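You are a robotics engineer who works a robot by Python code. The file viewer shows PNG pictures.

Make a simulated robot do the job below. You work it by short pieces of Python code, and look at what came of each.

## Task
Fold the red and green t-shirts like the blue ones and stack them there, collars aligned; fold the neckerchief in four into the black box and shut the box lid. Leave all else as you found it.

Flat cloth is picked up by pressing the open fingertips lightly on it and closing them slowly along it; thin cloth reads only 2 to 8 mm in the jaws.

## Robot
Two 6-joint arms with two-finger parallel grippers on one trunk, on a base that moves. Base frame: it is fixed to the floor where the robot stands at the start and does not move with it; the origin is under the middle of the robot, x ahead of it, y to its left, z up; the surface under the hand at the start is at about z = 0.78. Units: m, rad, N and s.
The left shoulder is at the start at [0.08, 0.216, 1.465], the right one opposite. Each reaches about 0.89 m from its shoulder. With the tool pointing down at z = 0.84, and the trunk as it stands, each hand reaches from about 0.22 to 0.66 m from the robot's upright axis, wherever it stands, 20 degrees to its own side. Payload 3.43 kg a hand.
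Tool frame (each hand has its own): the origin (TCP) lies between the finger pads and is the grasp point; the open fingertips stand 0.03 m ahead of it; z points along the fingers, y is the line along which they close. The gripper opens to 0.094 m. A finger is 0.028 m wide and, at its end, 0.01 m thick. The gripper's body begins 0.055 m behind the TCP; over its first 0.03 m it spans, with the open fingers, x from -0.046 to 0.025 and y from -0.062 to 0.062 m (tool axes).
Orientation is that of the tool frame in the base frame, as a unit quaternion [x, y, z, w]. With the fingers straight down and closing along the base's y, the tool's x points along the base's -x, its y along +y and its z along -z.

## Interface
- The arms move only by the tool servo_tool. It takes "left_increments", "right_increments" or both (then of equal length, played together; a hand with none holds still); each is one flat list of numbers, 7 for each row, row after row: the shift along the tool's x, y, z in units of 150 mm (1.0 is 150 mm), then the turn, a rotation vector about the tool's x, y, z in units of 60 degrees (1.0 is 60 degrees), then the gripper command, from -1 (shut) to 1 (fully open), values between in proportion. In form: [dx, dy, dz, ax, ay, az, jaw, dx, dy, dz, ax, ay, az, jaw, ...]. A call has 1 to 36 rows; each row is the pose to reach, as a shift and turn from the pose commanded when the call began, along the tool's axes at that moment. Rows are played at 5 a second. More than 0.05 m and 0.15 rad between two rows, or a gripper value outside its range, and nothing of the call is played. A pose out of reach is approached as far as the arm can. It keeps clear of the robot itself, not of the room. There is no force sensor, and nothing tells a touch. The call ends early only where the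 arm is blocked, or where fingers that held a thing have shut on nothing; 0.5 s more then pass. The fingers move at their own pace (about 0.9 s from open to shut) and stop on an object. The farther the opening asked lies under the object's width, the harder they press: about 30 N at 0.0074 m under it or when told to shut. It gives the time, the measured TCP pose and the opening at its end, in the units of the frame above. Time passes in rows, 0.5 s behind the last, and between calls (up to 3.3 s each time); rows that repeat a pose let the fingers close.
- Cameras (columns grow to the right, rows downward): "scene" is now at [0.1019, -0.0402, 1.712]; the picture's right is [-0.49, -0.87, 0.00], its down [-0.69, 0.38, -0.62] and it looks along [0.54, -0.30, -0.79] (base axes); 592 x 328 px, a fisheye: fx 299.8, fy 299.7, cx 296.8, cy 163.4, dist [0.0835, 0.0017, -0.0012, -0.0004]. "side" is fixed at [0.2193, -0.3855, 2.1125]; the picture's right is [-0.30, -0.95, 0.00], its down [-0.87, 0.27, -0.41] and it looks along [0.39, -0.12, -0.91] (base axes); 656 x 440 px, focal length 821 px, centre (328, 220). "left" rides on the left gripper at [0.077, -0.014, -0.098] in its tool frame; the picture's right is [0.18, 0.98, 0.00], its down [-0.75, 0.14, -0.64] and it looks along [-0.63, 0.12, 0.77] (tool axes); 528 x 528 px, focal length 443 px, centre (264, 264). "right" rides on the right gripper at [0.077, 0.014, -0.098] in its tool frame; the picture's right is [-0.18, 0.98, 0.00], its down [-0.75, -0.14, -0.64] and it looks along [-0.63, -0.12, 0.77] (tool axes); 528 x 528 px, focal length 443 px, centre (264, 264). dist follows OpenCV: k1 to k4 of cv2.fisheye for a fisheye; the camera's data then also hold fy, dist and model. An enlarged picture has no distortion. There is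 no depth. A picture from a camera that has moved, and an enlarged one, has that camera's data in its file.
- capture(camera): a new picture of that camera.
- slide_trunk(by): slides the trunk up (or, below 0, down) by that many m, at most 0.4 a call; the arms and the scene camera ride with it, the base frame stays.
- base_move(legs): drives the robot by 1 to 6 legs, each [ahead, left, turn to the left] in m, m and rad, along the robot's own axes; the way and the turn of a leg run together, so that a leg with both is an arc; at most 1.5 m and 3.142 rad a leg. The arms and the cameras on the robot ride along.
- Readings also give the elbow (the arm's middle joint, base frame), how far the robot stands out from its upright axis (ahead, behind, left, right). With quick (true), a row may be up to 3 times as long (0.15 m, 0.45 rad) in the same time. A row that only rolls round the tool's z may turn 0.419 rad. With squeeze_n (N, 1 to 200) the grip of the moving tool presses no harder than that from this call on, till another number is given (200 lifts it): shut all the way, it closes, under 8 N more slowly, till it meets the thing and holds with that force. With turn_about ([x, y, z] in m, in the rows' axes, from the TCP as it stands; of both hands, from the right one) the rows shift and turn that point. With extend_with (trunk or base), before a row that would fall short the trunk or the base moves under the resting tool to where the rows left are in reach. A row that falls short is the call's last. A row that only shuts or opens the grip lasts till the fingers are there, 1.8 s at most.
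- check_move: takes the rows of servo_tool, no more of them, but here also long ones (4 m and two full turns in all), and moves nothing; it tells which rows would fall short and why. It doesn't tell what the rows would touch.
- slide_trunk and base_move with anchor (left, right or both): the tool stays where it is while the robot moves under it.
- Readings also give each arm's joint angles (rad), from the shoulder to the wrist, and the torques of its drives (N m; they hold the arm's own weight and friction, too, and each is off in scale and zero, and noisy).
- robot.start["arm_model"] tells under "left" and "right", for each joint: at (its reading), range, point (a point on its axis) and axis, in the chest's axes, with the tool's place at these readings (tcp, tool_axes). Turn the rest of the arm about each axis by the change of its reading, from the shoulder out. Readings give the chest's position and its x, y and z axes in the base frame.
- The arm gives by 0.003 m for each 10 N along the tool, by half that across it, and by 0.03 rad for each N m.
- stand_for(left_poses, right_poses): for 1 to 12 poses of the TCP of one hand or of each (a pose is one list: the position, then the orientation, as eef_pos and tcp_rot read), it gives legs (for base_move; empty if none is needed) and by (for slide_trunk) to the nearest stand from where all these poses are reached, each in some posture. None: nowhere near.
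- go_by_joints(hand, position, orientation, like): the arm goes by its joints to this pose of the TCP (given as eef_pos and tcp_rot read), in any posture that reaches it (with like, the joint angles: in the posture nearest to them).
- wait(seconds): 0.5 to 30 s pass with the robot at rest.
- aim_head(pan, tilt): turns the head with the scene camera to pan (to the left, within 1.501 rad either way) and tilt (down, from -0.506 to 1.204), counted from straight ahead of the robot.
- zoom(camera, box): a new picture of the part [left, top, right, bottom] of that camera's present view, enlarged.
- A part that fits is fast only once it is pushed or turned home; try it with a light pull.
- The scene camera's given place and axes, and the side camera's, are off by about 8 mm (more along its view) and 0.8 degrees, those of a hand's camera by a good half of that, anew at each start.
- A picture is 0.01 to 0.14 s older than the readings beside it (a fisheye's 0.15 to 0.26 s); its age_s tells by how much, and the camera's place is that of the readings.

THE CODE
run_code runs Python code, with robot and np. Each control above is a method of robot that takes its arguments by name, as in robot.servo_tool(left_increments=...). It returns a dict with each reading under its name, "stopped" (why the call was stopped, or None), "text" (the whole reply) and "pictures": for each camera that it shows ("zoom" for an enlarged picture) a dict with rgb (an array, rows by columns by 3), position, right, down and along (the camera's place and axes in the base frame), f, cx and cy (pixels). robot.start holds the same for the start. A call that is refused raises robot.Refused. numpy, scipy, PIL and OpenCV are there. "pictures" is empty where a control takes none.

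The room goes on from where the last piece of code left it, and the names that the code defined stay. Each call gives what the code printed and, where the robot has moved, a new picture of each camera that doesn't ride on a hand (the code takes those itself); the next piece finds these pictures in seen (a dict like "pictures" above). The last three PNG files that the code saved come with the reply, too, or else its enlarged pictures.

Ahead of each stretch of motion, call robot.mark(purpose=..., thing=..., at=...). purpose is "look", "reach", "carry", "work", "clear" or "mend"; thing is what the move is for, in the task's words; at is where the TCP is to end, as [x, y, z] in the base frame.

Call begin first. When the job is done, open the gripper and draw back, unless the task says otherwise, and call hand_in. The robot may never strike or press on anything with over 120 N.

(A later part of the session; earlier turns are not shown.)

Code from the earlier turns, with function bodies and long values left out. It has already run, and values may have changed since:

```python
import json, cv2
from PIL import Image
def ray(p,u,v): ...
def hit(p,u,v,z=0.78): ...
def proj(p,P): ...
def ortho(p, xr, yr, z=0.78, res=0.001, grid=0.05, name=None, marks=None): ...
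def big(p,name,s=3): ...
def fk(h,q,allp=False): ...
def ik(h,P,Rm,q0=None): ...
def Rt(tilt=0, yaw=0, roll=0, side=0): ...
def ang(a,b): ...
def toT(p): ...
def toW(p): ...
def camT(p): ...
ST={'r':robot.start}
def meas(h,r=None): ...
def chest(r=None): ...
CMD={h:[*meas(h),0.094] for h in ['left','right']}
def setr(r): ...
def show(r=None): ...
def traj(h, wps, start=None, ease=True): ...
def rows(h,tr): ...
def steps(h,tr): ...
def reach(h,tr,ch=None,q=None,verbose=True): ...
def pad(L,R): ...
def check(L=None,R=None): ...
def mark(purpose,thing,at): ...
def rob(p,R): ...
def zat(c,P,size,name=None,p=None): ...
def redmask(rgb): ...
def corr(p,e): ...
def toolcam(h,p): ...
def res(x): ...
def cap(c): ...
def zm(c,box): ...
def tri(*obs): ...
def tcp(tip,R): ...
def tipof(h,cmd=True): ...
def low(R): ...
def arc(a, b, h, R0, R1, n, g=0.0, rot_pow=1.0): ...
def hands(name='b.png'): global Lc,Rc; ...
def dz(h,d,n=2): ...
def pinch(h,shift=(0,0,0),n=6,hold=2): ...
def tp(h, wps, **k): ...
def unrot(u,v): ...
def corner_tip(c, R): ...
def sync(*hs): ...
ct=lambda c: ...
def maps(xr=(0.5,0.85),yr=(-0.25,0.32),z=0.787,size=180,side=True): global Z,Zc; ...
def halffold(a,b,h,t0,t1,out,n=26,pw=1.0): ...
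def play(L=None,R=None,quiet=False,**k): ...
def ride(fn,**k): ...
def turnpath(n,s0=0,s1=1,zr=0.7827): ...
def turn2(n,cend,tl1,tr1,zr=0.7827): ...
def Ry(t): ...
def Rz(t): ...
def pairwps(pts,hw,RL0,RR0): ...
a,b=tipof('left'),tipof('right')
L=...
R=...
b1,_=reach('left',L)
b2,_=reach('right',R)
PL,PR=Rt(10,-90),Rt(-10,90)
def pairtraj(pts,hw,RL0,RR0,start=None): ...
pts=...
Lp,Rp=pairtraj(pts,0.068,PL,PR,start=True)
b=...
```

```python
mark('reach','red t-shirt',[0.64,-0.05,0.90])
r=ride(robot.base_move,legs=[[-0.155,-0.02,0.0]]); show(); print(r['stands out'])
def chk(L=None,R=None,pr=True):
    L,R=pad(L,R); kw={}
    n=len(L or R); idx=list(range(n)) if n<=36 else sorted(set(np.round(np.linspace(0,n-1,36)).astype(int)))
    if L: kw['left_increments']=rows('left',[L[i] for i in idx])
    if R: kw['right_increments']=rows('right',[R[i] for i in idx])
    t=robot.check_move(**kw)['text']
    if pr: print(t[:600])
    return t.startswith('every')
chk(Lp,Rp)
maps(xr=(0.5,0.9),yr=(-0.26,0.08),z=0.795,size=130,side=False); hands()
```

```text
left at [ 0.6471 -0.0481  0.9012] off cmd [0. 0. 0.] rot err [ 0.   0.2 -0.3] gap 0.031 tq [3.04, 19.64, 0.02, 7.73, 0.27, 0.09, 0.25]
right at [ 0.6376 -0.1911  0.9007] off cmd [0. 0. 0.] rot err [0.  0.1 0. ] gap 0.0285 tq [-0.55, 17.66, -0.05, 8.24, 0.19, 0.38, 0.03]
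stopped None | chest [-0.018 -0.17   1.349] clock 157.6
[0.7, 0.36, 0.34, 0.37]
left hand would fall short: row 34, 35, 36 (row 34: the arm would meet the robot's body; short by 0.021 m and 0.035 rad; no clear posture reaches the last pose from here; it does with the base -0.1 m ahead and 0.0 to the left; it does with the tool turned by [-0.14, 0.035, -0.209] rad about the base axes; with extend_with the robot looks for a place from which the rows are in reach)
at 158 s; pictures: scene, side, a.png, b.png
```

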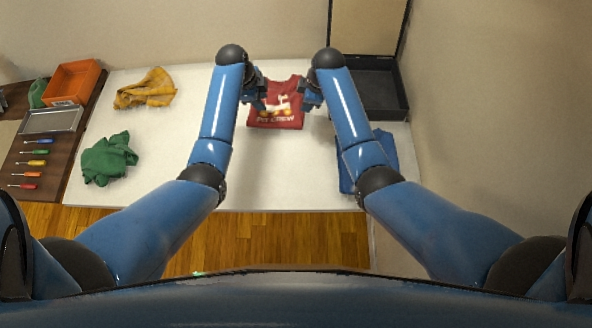

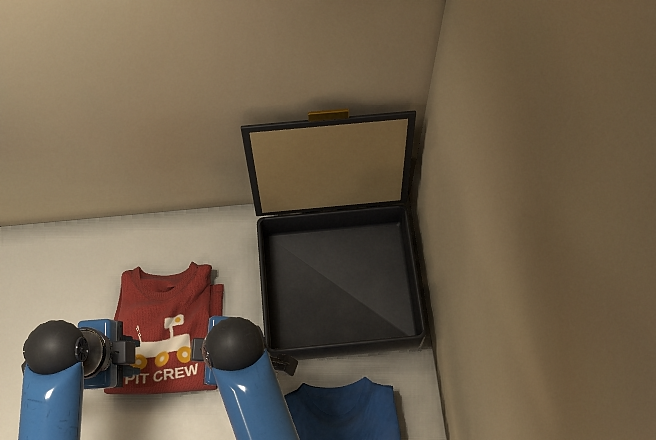

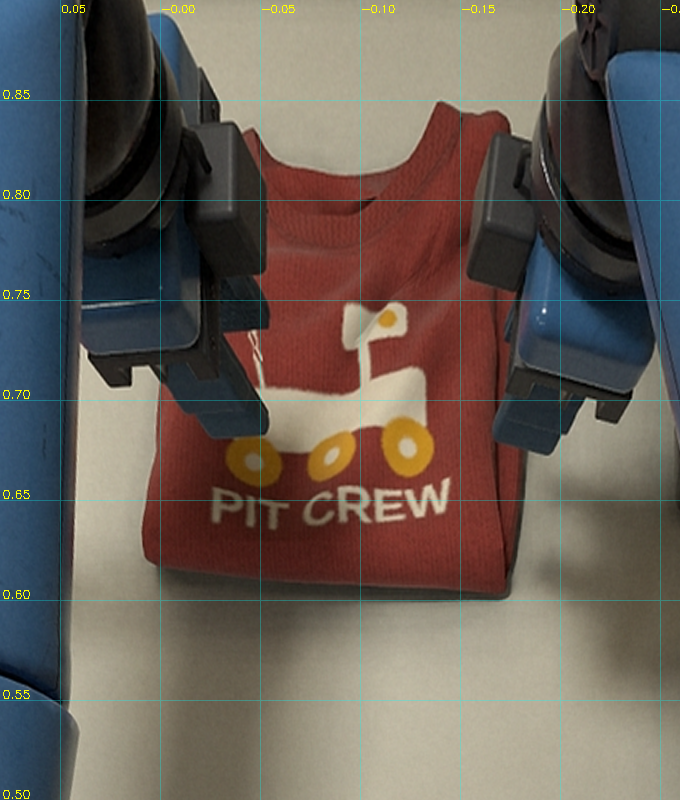

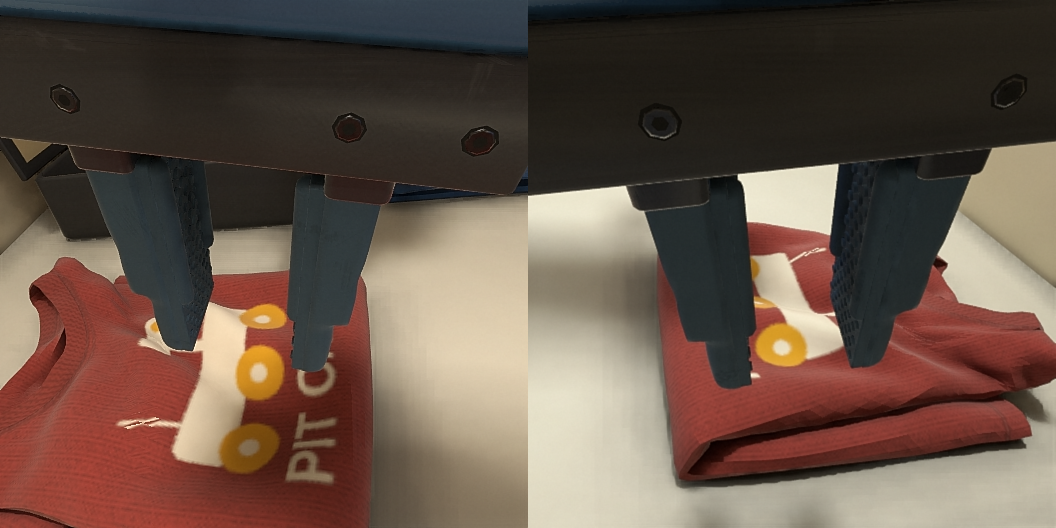

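```python
print(hit(Rc,*unrot(678-528,470),0.79).round(4),hit(Rc,*unrot(661-528,350),0.795).round(4),hit(Lc,*unrot(373,480),0.793).round(4),hit(Lc,*unrot(369,330),0.793).round(4), hit(Rc,*unrot(1030-528,436),0.784).round(4))
pts2=pts[:-1]+[([0.385,-0.368,0.835],0,42,6)]
Lp,Rp=pairtraj(pts2,0.068,PL,PR,start=True); chk(Lp,Rp)
M=Rz(-3)@Ry(30); cd=M@np.array([1,0,0.])
def jaw_tip(plow,gap): return np.array(plow)+cd*gap/2
PLOW={'left':np.array([0.611,-0.016,0.7872]),'right':np.array([0.603,-0.152,0.7872])}
RP={'left':M@PL,'right':M@PR}
T={h:tp(h,[(jaw_tip(PLOW[h],0.044)+[-0.014,0,0.035],RP[h],0.044,7),(jaw_tip(PLOW[h],0.044),RP[h],0.044,4)]) for h in PLOW}
if chk(T['left'],T['right']):
    mark('reach','red t-shirt',T['left'][-1][0]); play(T['left'],T['right']); hands()
```

```text
[ 0.6109 -0.1725  0.79  ] [ 0.6096 -0.1073  0.795 ] [ 0.6132 -0.042   0.793 ] [ 0.6111 -0.1267  0.793 ] [ 0.7936 -0.1908  0.784 ]
left hand would fall short: row 35, 36 (row 35: the arm would meet the robot's body; short by 0.006 m and 0.0 rad; no clear posture reaches the last pose from here; it does with the base -0.071 m ahead and -0.071 to the left; it does with the tool turned by [-0.192, 0.035, -0.175] rad about the base axes; with extend_with the robot looks for a place from which the rows are in reach)
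every row is in reach
left at [ 0.6167 -0.0106  0.8241] off cmd [1.2 0.4 0.3] rot err [ 0.2  0.3 -0.6] gap 0.045 tq [2.5, 13.22, 0.39, 7.42, 0.16, 0.03, 0.27]
right at [ 0.6082 -0.1472  0.8236] off cmd [ 0.6 -0.2 -0.2] rot err [ 0.   0.1 -0.1] gap 0.0445 tq [-0.47, 16.52, 0.0, 7.71, -0.23, 0.34, -0.01]
stopped None | chest [-0.016 -0.17   1.349] clock 160.2
at 160 s; pictures: scene, side, b.png
```

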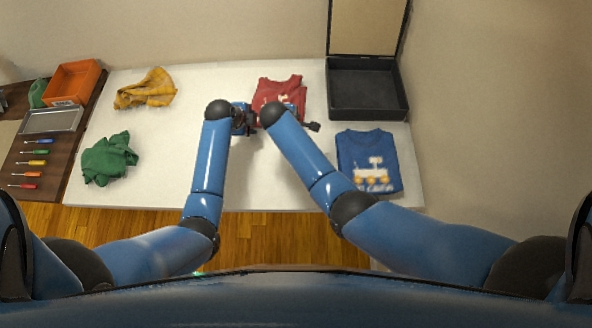

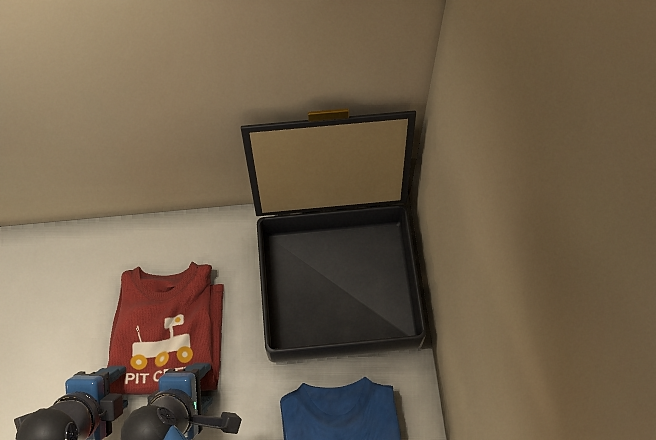

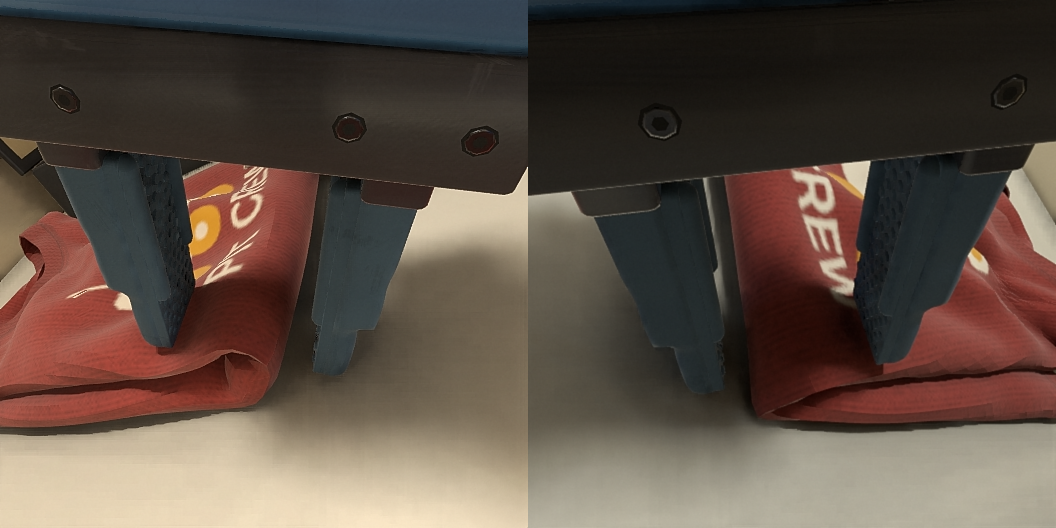

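```python
T={}
for h in PLOW:
    o=[]
    for i in range(1,8):
        g=0.044*(1-i/7); pl=PLOW[h]+np.array([0.014*i/7,0,0.0003])
        o.append((tcp(jaw_tip(pl,max(g,0.008)),RP[h]),RP[h],g))
    T[h]=o+[o[-1]]*2
mark('reach','red t-shirt',T['left'][-1][0])
play(T['left'],T['right']); hands(); maps(xr=(0.5,0.9),yr=(-0.26,0.08),z=0.795,size=130); print(tipof('left'),tipof('right'))
```

```text
left at [ 0.615  -0.0098  0.8171] off cmd [1.  0.4 2. ] rot err [ 0.2  0.1 -0.6] gap 0.0085 tq [2.76, 12.8, -0.1, 5.78, 0.07, -0.05, 0.25]
right at [ 0.6069 -0.145   0.818 ] off cmd [0.9 1.2 2.9] rot err [ 0.2 -0.5  0.2] gap 0.0075 tq [-0.21, 12.94, -0.12, 5.47, 0.06, -0.29, -0.07]
stopped None | chest [-0.017 -0.17   1.349] clock 162.0
[ 0.62845935 -0.0161813   0.7895    ] [ 0.62045935 -0.1521813   0.7895    ]
at 162 s; pictures: scene, side, b.png, a.png, c.png
```

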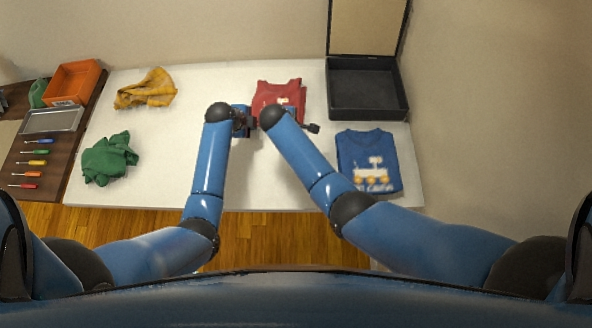

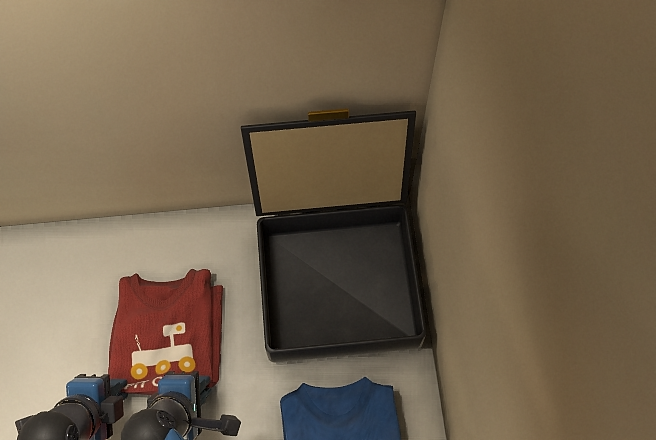

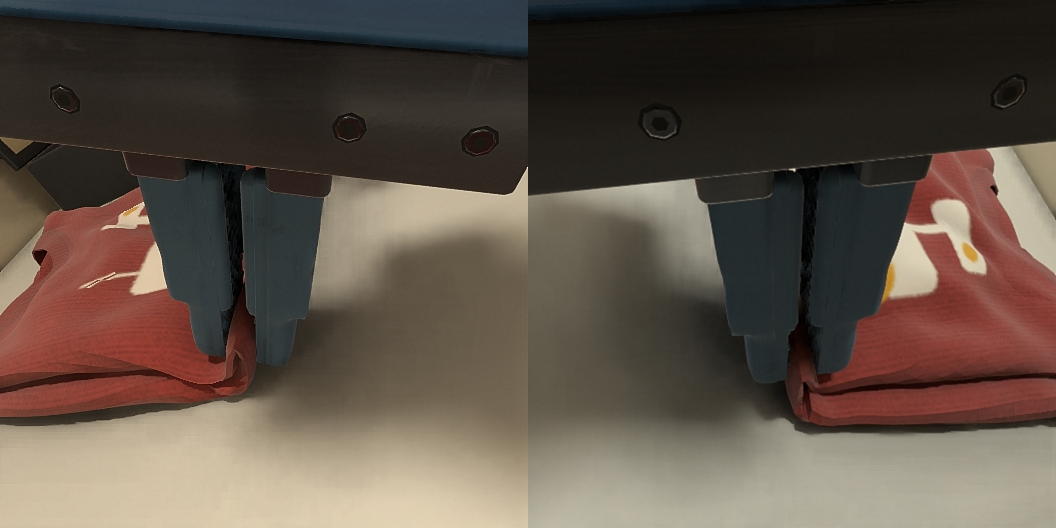

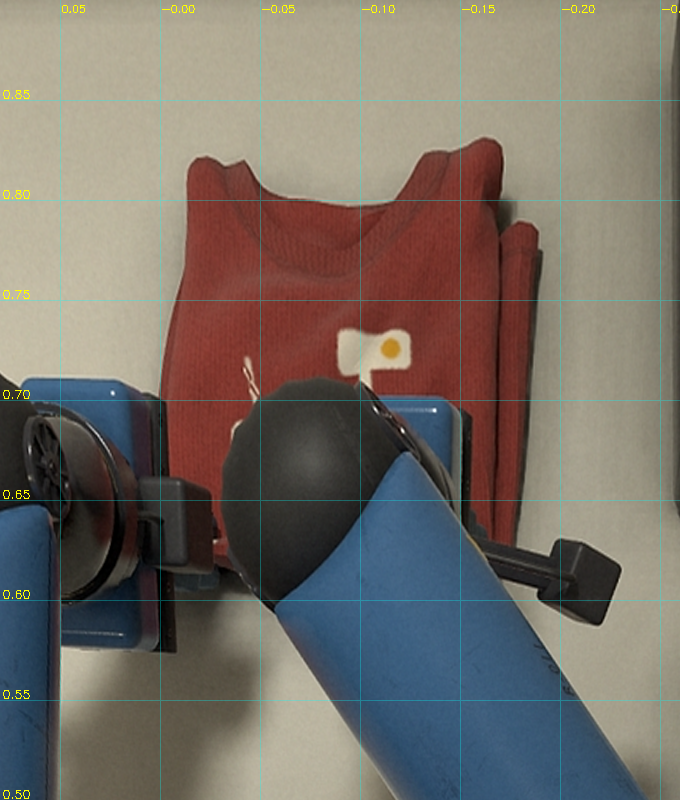

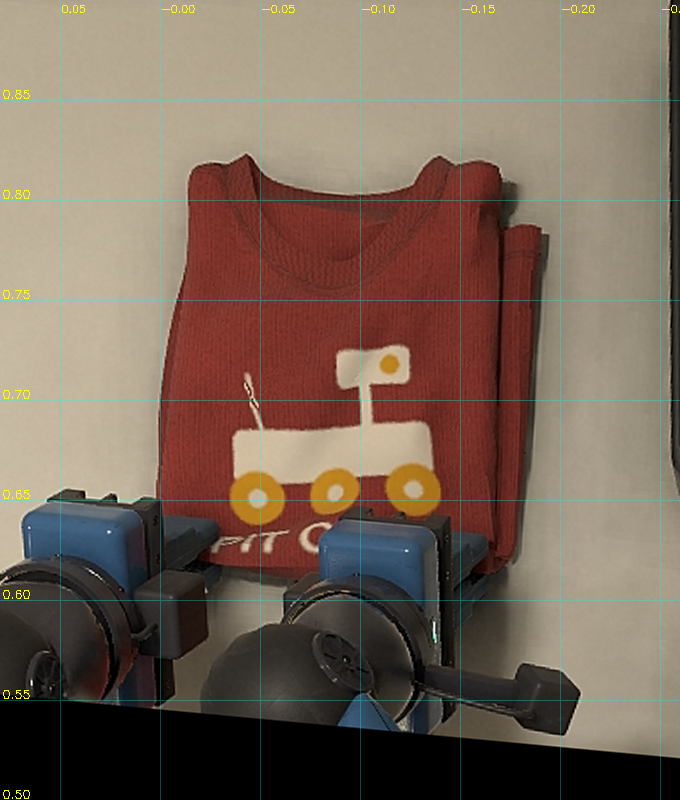

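```python
pts=[([0.655,-0.086,0.89],-3,32,6),([0.675,-0.095,0.99],-2,40,6),([0.61,-0.17,1.045],0,45,6),([0.585,-0.368,1.045],0,45,9)]
L,R=pairtraj(pts,0.0675,PL,PR)
if chk(L,R):
    mark('carry','red t-shirt',L[-1][0]); play(L,R); hands()
    Za=zat('scene',[0.56,-0.37,0.92],130,'a.png'); Zb=zm('side',[240,300,440,440]); Image.fromarray(Zb['rgb']).save('c.png')
```

```text
every row is in reach
left at [ 0.5649 -0.2953  1.0649] off cmd [ 0.8  0.  -1. ] rot err [ 0.1  0.5 -0.4] gap 0.008 tq [3.27, 17.16, -0.04, 7.42, -0.27, 0.63, 0.14]
right at [ 0.5664 -0.4301  1.0653] off cmd [ 2.3  0.1 -0.6] rot err [-0.3  0.4 -0.2] gap 0.0067 tq [-0.33, 11.98, -0.05, 6.74, -0.16, 0.87, -0.02]
stopped None | chest [-0.015 -0.17   1.349] clock 167.9
at 169 s; pictures: scene, side, b.png, a.png, c.png
```

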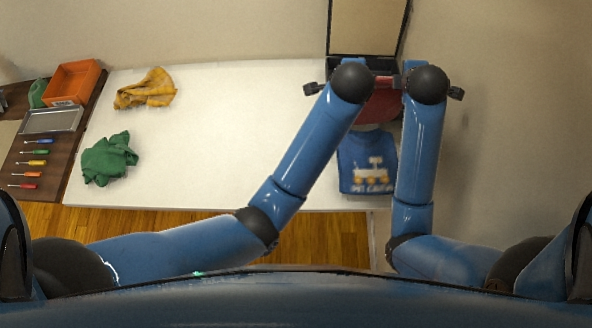

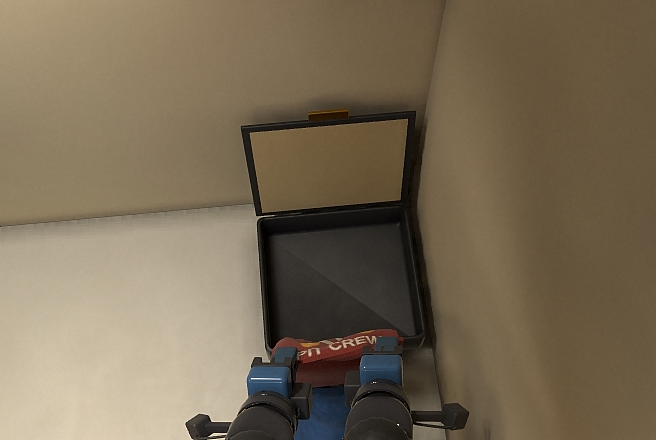

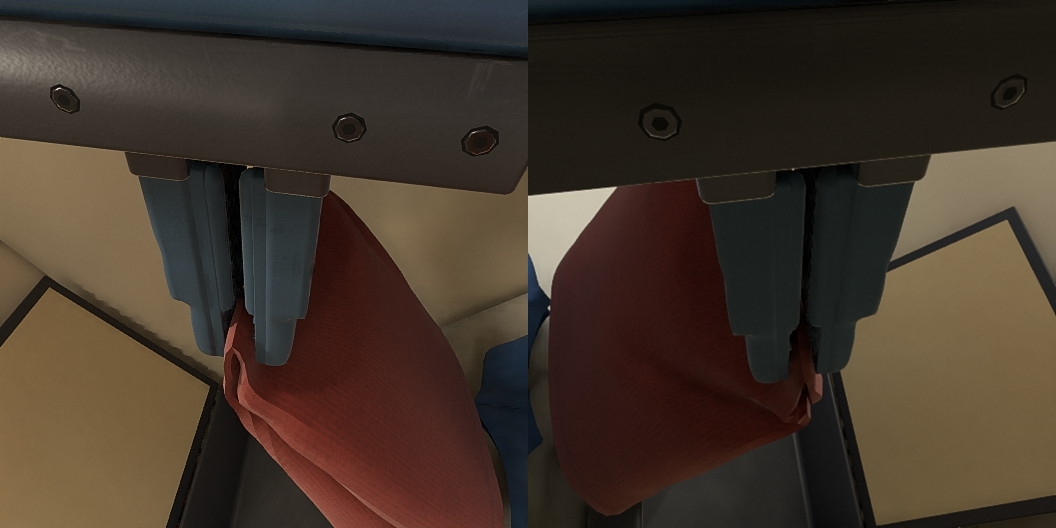

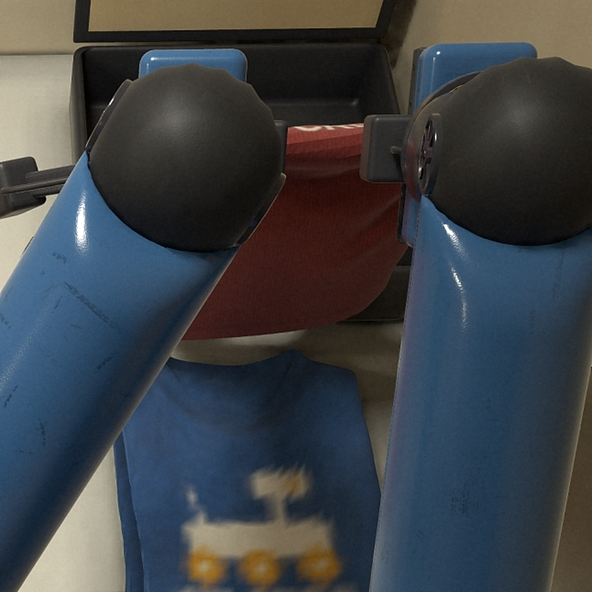

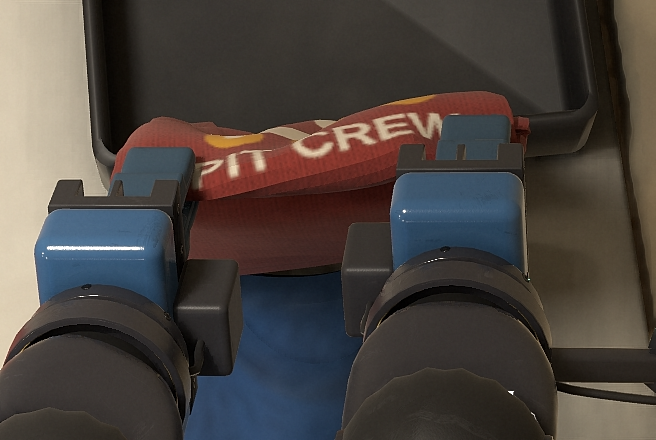

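```python
print(tri((Za,270,334),(Zb,300,269)))
for z in (0.84,0.86,0.88): print(z,hit(Za,270,334,z).round(3),hit(Za,372,300,z).round(3),hit(Zb,300,269,z).round(3),hit(Rc,*unrot(610-528,514),z).round(3),hit(Rc,*unrot(552-528,400),z).round(3),hit(Lc,*unrot(500,500),z).round(3))
zz=zm('right',[330,0,528,200]); Image.fromarray(zz['rgb'][::-1,::-1]).save('a.png')
```

```text
(array([ 0.5709, -0.3653,  0.8884]), [11.0, 11.0])
0.84 [ 0.598 -0.389  0.84 ] [ 0.628 -0.467  0.84 ] [ 0.588 -0.357  0.84 ] [ 0.632 -0.464  0.84 ] [ 0.593 -0.397  0.84 ] [ 0.588 -0.329  0.84 ]
0.86 [ 0.584 -0.383  0.86 ] [ 0.614 -0.459  0.86 ] [ 0.583 -0.356  0.86 ] [ 0.622 -0.466  0.86 ] [ 0.585 -0.403  0.86 ] [ 0.581 -0.32   0.86 ]
0.88 [ 0.57  -0.377  0.88 ] [ 0.599 -0.451  0.88 ] [ 0.579 -0.356  0.88 ] [ 0.611 -0.467  0.88 ] [ 0.578 -0.409  0.88 ] [ 0.574 -0.31   0.88 ]
at 169 s; pictures: a.png
```

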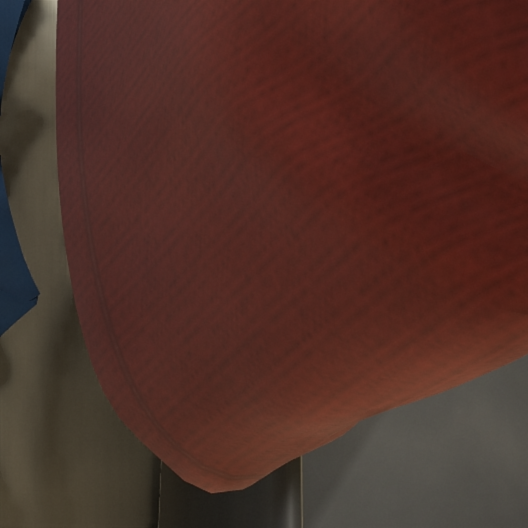

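```python
pts=[([0.578,-0.366,1.012],0,44,4),([0.555,-0.366,0.988],0,43,3),([0.505,-0.366,0.966],0,42,4),([0.457,-0.366,0.928],0,40,4)]
L,R=pairtraj(pts,0.0675,PL,PR)
if chk(L,R):
    mark('carry','red t-shirt',L[-1][0]); play(L,R); hands()
    Za=zat('scene',[0.52,-0.37,0.86],130,'a.png'); Zb=zm('side',[250,320,430,440]); Image.fromarray(Zb['rgb']).save('c.png')
```

```text
every row is in reach
left at [ 0.4386 -0.2921  0.9508] off cmd [0.6 1.2 0.2] rot err [ 0.2  0.4 -0.5] gap 0.008 tq [2.56, 12.47, -0.29, 7.86, -0.46, 0.34, 0.22]
right at [ 0.4394 -0.4282  0.9502] off cmd [ 1.4  0.1 -0.4] rot err [ 0.1 -0.2 -0.2] gap 0.0067 tq [-0.7, 4.98, -0.21, 8.01, -0.17, 0.75, -0.01]
stopped None | chest [-0.015 -0.17   1.349] clock 172.6
at 173 s; pictures: scene, side, b.png, a.png, c.png
```

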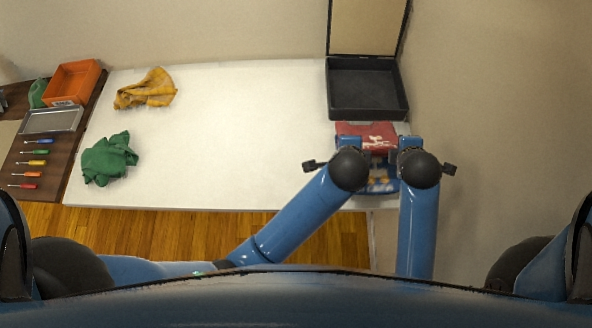

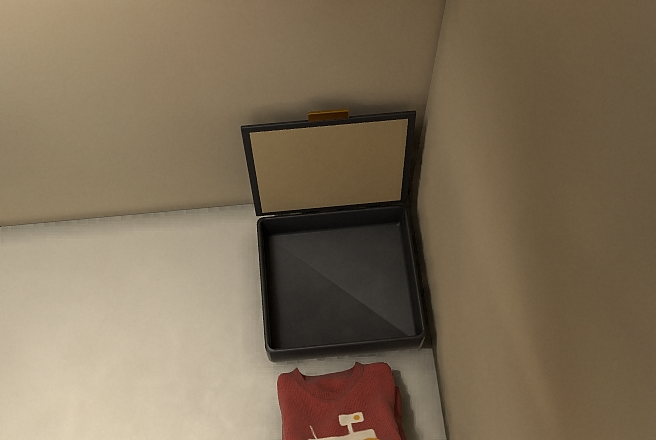

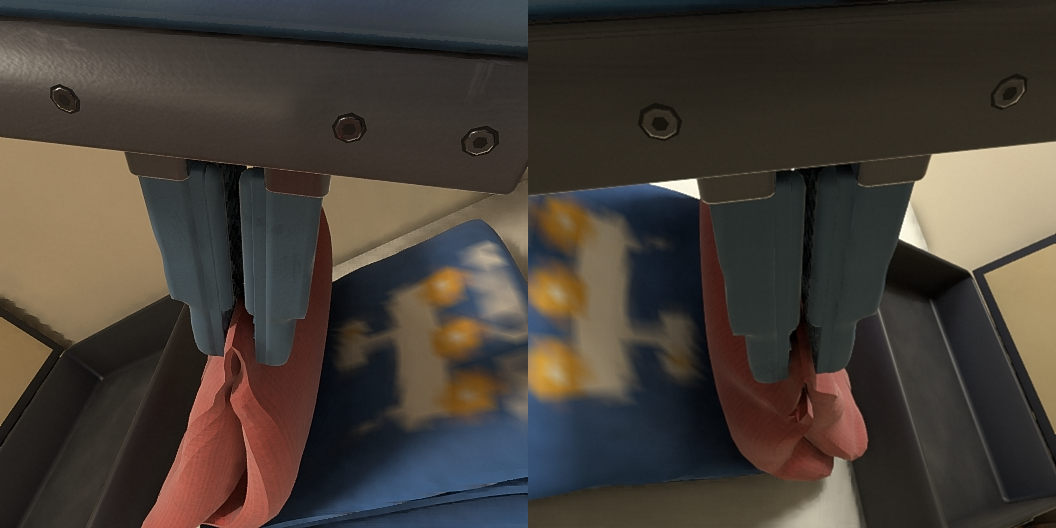

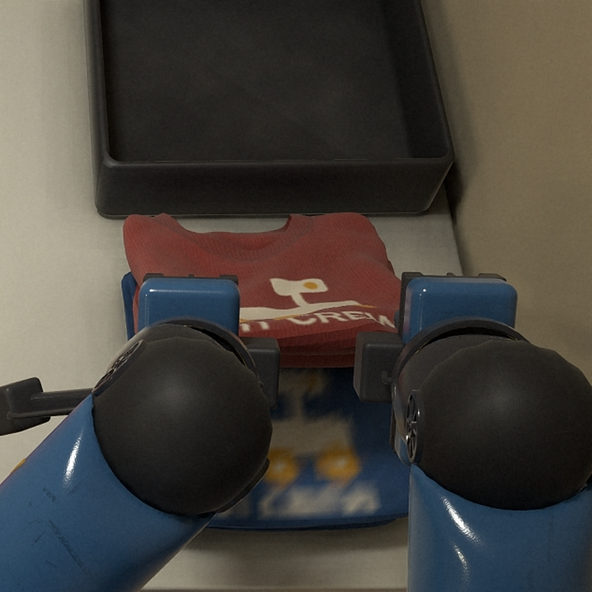

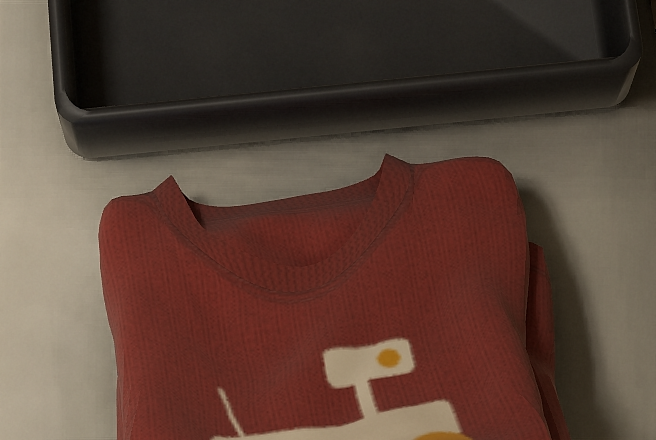

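```python
print('red collar',tri((Za,165,214),(Zb,172,175)),tri((Za,292,214),(Zb,387,153)))
pts=[([0.418,-0.369,0.882],0,38,4),([0.396,-0.370,0.832],0,36,5)]
L,R=pairtraj(pts,0.0675,PL,PR); chk(L,R)
```

```text
red collar (array([ 0.6284, -0.3062,  0.8141]), [0.3, 0.3]) (array([ 0.6302, -0.4016,  0.8112]), [0.0, 0.0])
left hand would fall short: row 8, 9 (row 8: the arm would meet the robot's body; short by 0.007 m and 0.0 rad; the last pose is in reach with the trunk moved by 0.05 m; with extend_with the robot looks for a place from which the rows are in reach)
at 173 s; pictures: scene, side
```

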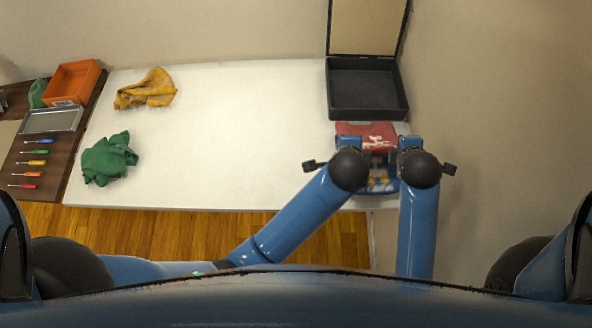

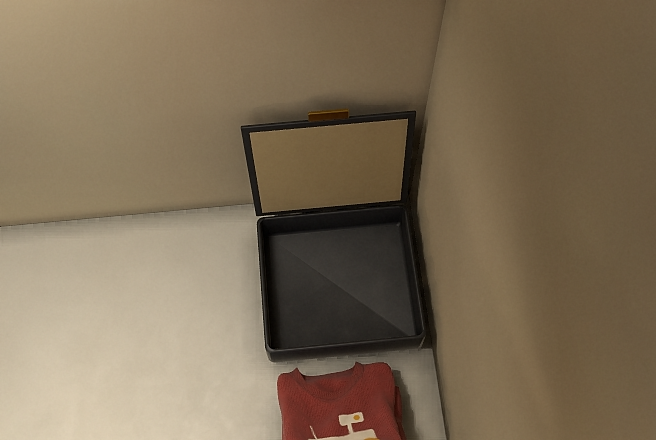

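```python
ride(robot.slide_trunk,by=0.07,anchor='both')
pts=[([0.425,-0.372,0.880],0,39,4),([0.397,-0.374,0.834],0,40,6)]
L,R=pairtraj(pts,0.0675,PL,PR)
if chk(L,R):
    mark('carry','red t-shirt',L[-1][0]); play(L,R); hands()
    Za=zat('scene',[0.50,-0.37,0.84],120,'a.png'); Zb=zm('side',[250,320,430,440]); Image.fromarray(Zb['rgb']).save('c.png')
```

```text
left hand would fall short: row 7, 8, 9, 10 (row 7: the arm would meet the robot's body; short by 0.011 m and 0.0 rad; the last pose is in reach with the trunk moved by -0.05 m; with extend_with the robot looks for a place from which the rows are in reach)
at 175 s; pictures: scene, side
```

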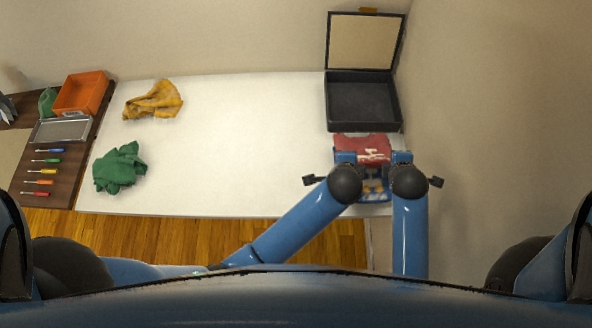

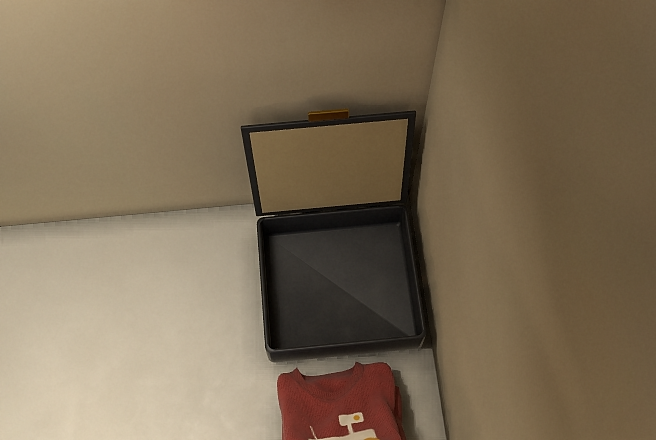

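```python
ride(robot.base_move,legs=[[-0.08,0,0]],anchor='both'); print(tipof('left'),tipof('right'),ST['r']['stopped'])
pts=[([0.425,-0.372,0.880],0,42,4),([0.397,-0.374,0.834],0,48,6)]
L,R=pairtraj(pts,0.0675,PL,PR)
if chk(L,R):
    mark('carry','red t-shirt',L[-1][0]); play(L,R); hands()
    Za=zat('scene',[0.50,-0.37,0.84],120,'a.png'); Zb=zm('side',[250,320,430,440]); Image.fromarray(Zb['rgb']).save('c.png')
```

```text
[ 0.45734219 -0.29650523  0.9278678 ] [ 0.45906441 -0.4328354   0.9267678 ] None
every row is in reach
left at [ 0.3734 -0.3004  0.8548] off cmd [-1.6  0.9  1. ] rot err [ 0.2  0.4 -0.5] gap 0.008 tq [2.58, 11.39, -0.16, 7.46, -0.3, 0.18, 0.14]
right at [ 0.3743 -0.4361  0.8549] off cmd [-0.7  0.2  1.1] rot err [-0.  -0.   0.1] gap 0.007 tq [-0.88, 3.42, -0.07, 6.96, -0.2, 0.5, 0.01]
stopped None | chest [-0.096 -0.17   1.418] clock 179.6
at 180 s; pictures: scene, side, b.png, a.png, c.png
```

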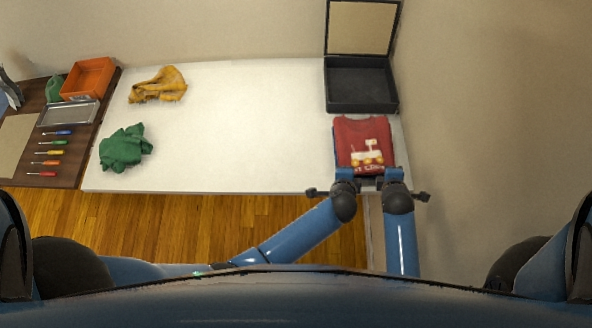

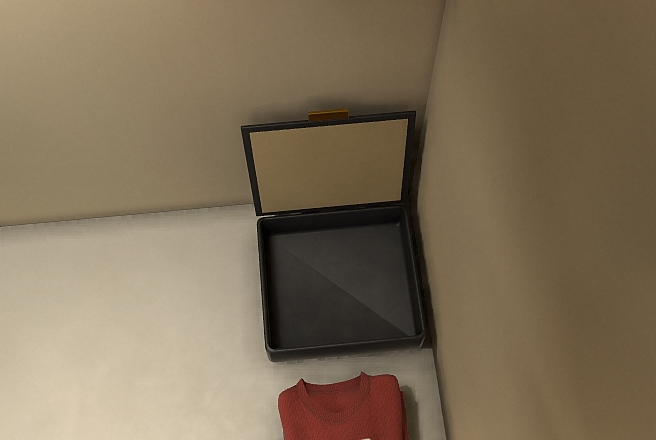

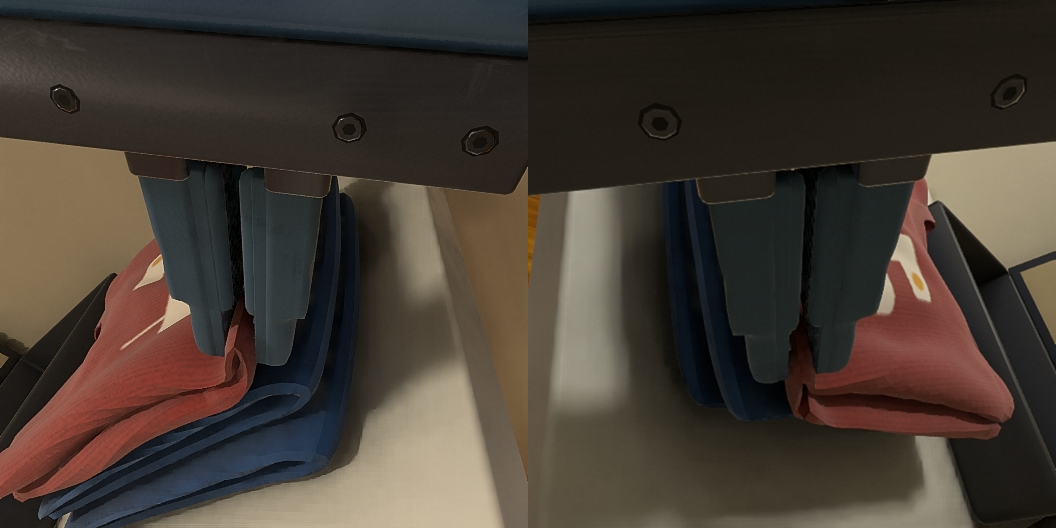

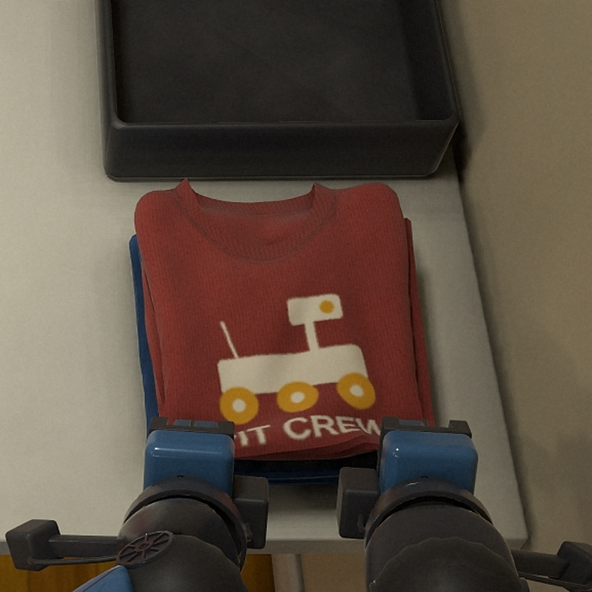

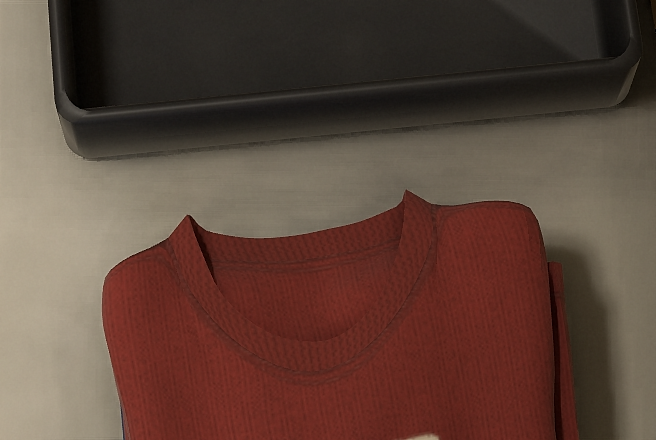

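```python
print('red collar',tri((Za,186,179),(Zb,189,215)),tri((Za,315,183),(Zb,406,190)))
print('shoulders',tri((Za,136,203),(Zb,104,280)),tri((Za,396,193),(Zb,533,211)))
ortho(Za,(0.33,0.7),(-0.56,-0.22),z=0.83,res=0.0005,name='a.png')
```

```text
red collar (array([ 0.6033, -0.3119,  0.8425]), [0.5, 0.5]) (array([ 0.6076, -0.407 ,  0.8323]), [0.1, 0.1])
shoulders (array([ 0.5774, -0.2739,  0.8491]), [0.6, 0.6]) (array([ 0.5902, -0.46  ,  0.8443]), [0.6, 0.6])
at 180 s; pictures: a.png
```

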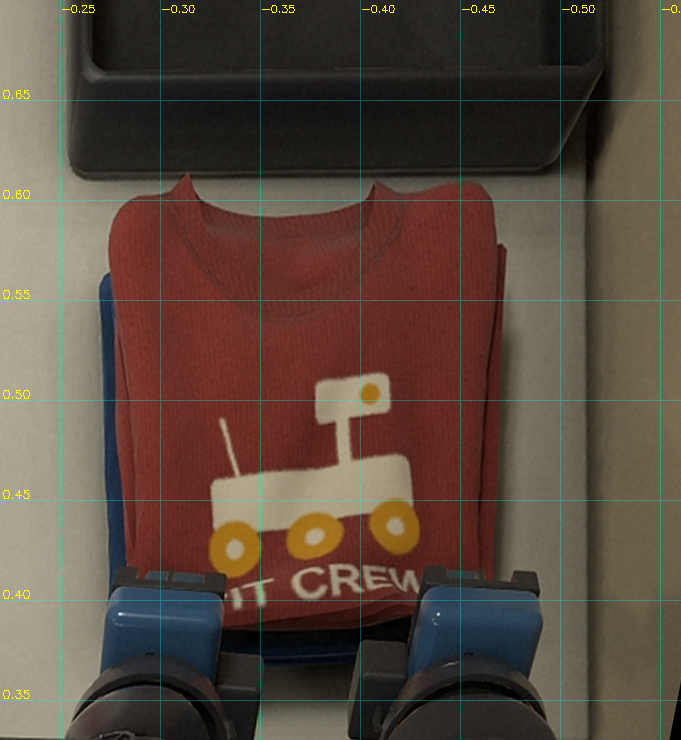

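```python
cd=Ry(48)@np.array([1,0,0.]); ax=Ry(48)@np.array([0,0,-1.])
T={}
for h,end in (('left',[0.25,-0.02,0.95]),('right',[0.25,-0.33,0.95])):
    a=tipof(h)
    T[h]=tp(h,[(a+cd*0.008,None,0.028,3),(a+cd*0.010-ax*0.04,None,0.03,3),(a+cd*0.010-ax*0.07+[0,0.03,0.01],None,0.035,3),(end,Rt(30),0.045,14)])
if chk(T['left'],T['right']):
    mark('clear','red t-shirt',T['left'][-1][0]); play(T['left'],T['right'])
    Za=zat('scene',[0.50,-0.37,0.84],100,'a.png'); ortho(Za,(0.33,0.7),(-0.56,-0.22),z=0.835,res=0.0005,name='b.png')
    ZG2=zat('scene',[0.52,0.47,0.8],70,'c.png')
```

```text
every row is in reach
left at [ 0.2362 -0.0186  0.9786] off cmd [1.2 1.4 2.6] rot err [ 0.1  0.3 -0.5] gap 0.045 tq [2.59, -1.73, -0.26, 7.29, -0.17, 0.32, 0.22]
right at [ 0.2343 -0.331   0.9769] off cmd [-0.7 -1.   0.9] rot err [0.2 0.4 0.3] gap 0.044 tq [-0.81, 0.36, -0.27, 7.84, -0.12, 0.55, -0.03]
stopped None | chest [-0.096 -0.17   1.418] clock 185.9
at 186 s; pictures: scene, side, a.png, b.png, c.png
```

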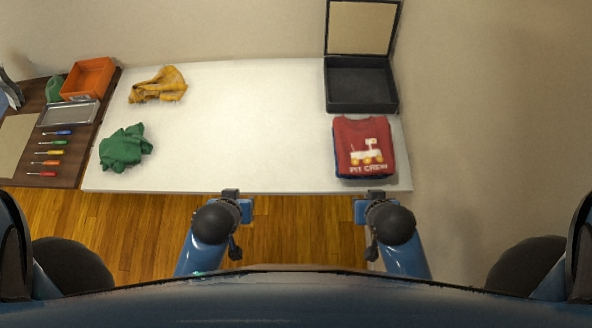

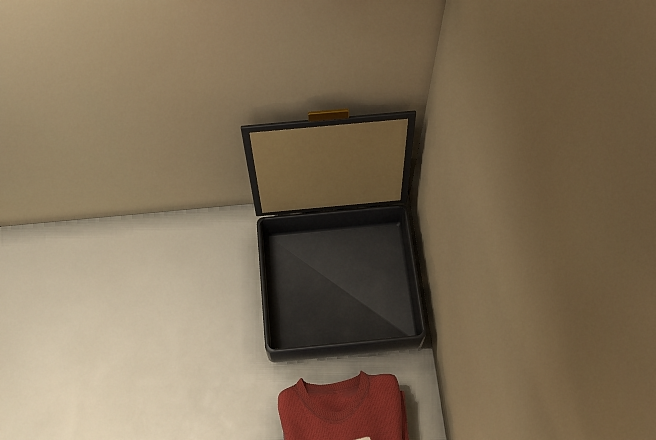

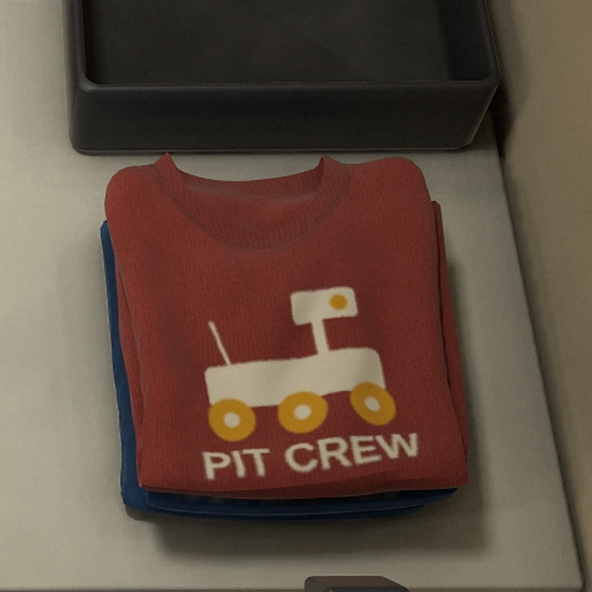

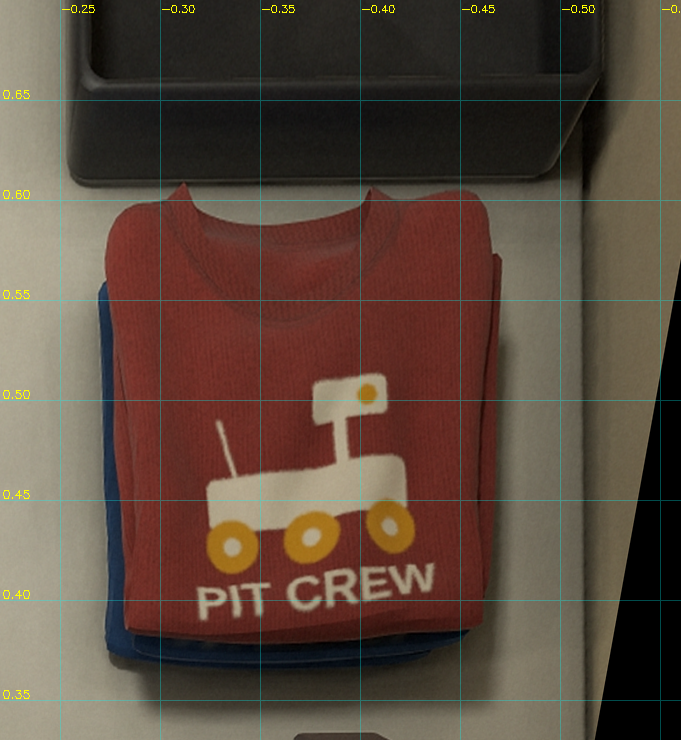

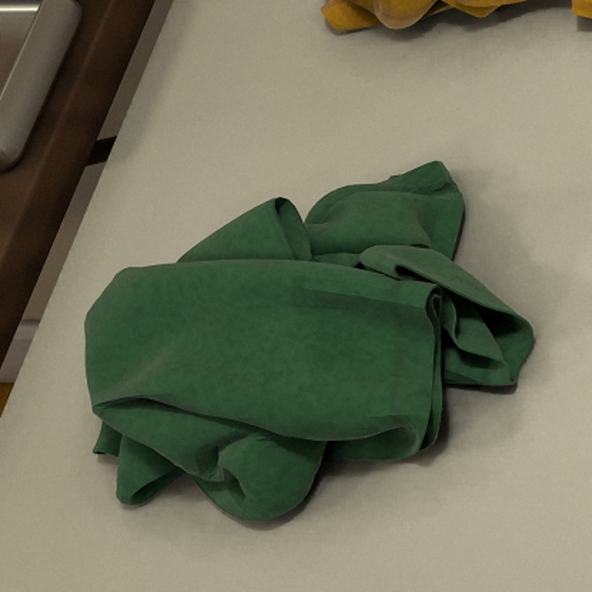

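```python
mark('reach','green t-shirt',[0.39,0.27,0.98])
ride(robot.base_move,legs=[[0.15,0.29,0]]); show()
ZG3=zat('scene',[0.52,0.47,0.8],76,'a.png'); ortho(ZG3,(0.38,0.66),(0.32,0.64),z=0.81,res=0.0004,name='c.png')
hands()
```

```text
left at [0.3849 0.2704 0.9781] off cmd [0. 0. 0.] rot err [ 0.   0.2 -0.6] gap 0.045 tq [3.23, -1.23, -0.46, 7.19, -0.05, 0.33, 0.17]
right at [ 0.3832 -0.042   0.9768] off cmd [0. 0. 0.] rot err [0.1 0.4 0.3] gap 0.044 tq [-1.01, 0.13, -0.06, 7.96, -0.21, 0.46, 0.05]
stopped None | chest [0.053 0.12  1.418] clock 188.6
at 189 s; pictures: scene, side, a.png, c.png, b.png
```

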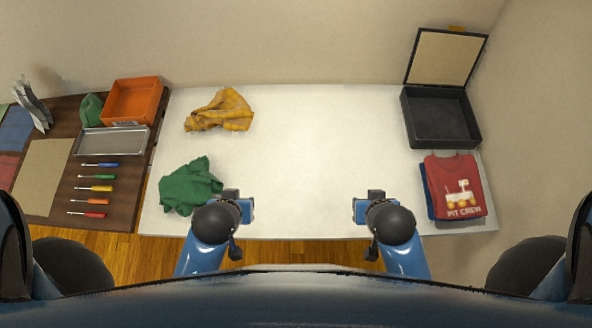

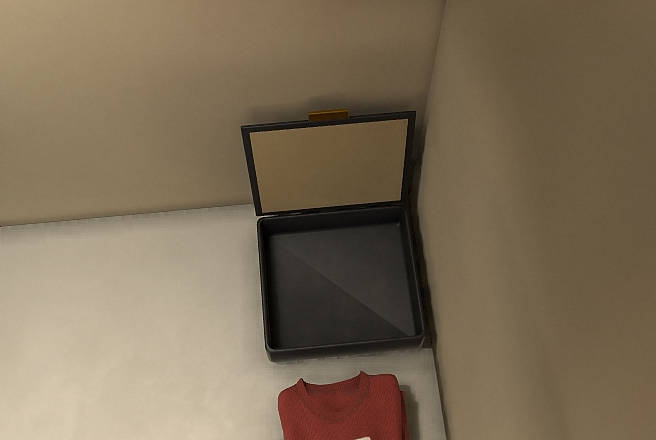

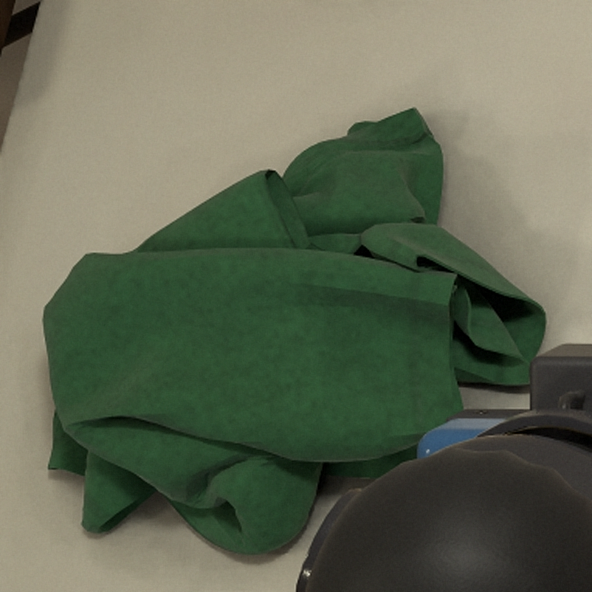

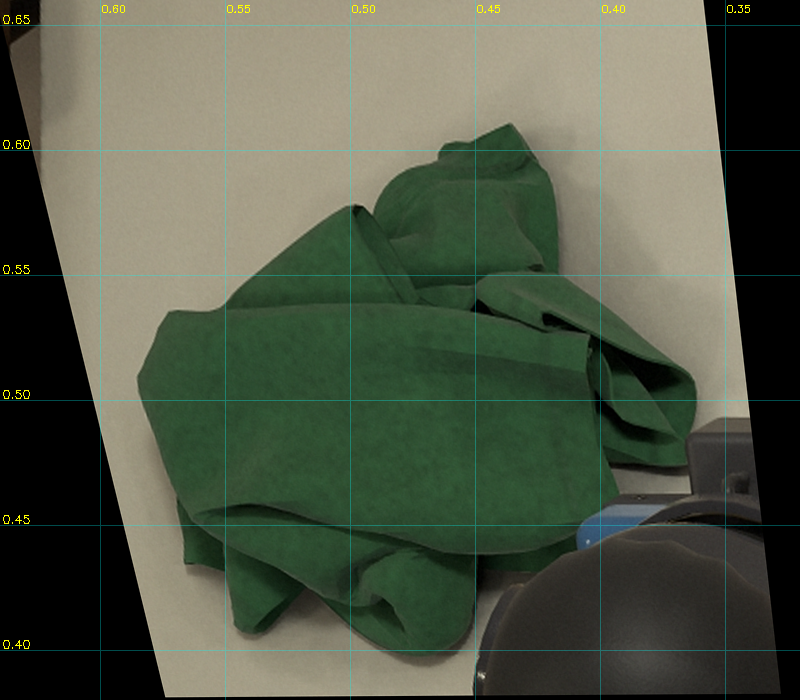

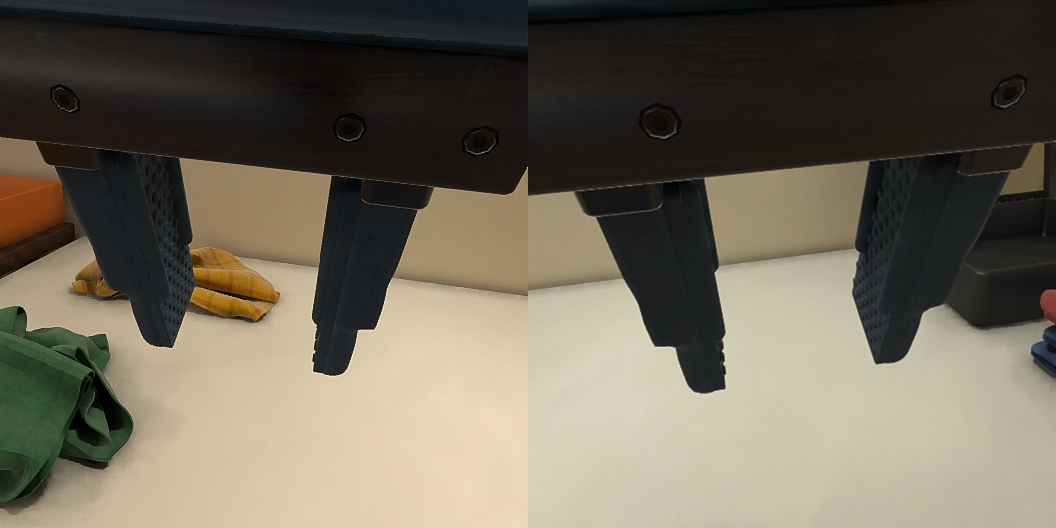

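```python
def enh(rgb,g=0.75):
    a=(np.clip(rgb.astype(np.float32)/255,0,1)**g*255).astype(np.uint8)
    lab=cv2.cvtColor(a,cv2.COLOR_RGB2LAB); lab[...,0]=cv2.createCLAHE(2.0,(4,4)).apply(lab[...,0]); return cv2.cvtColor(lab,cv2.COLOR_LAB2RGB)
def sv(z,name,rot=False,s=1.6,e=True):
    a=z['rgb'][::-1,::-1] if rot else z['rgb']; a=np.ascontiguousarray(a)
    if e: a=enh(a)
    im=Image.fromarray(a); im.resize((int(im.width*s),int(im.height*s)),Image.LANCZOS).save(name)
zl=zm('left',[340,20,528,230]); sv(zl,'a.png',True)
zl2=zm('left',[410,90,510,190]); sv(zl2,'b.png',True)
zs=zat('scene',[0.52,0.43,0.81],45); sv(zs,'c.png')
```

```text
at 189 s; pictures: a.png, b.png, c.png
```

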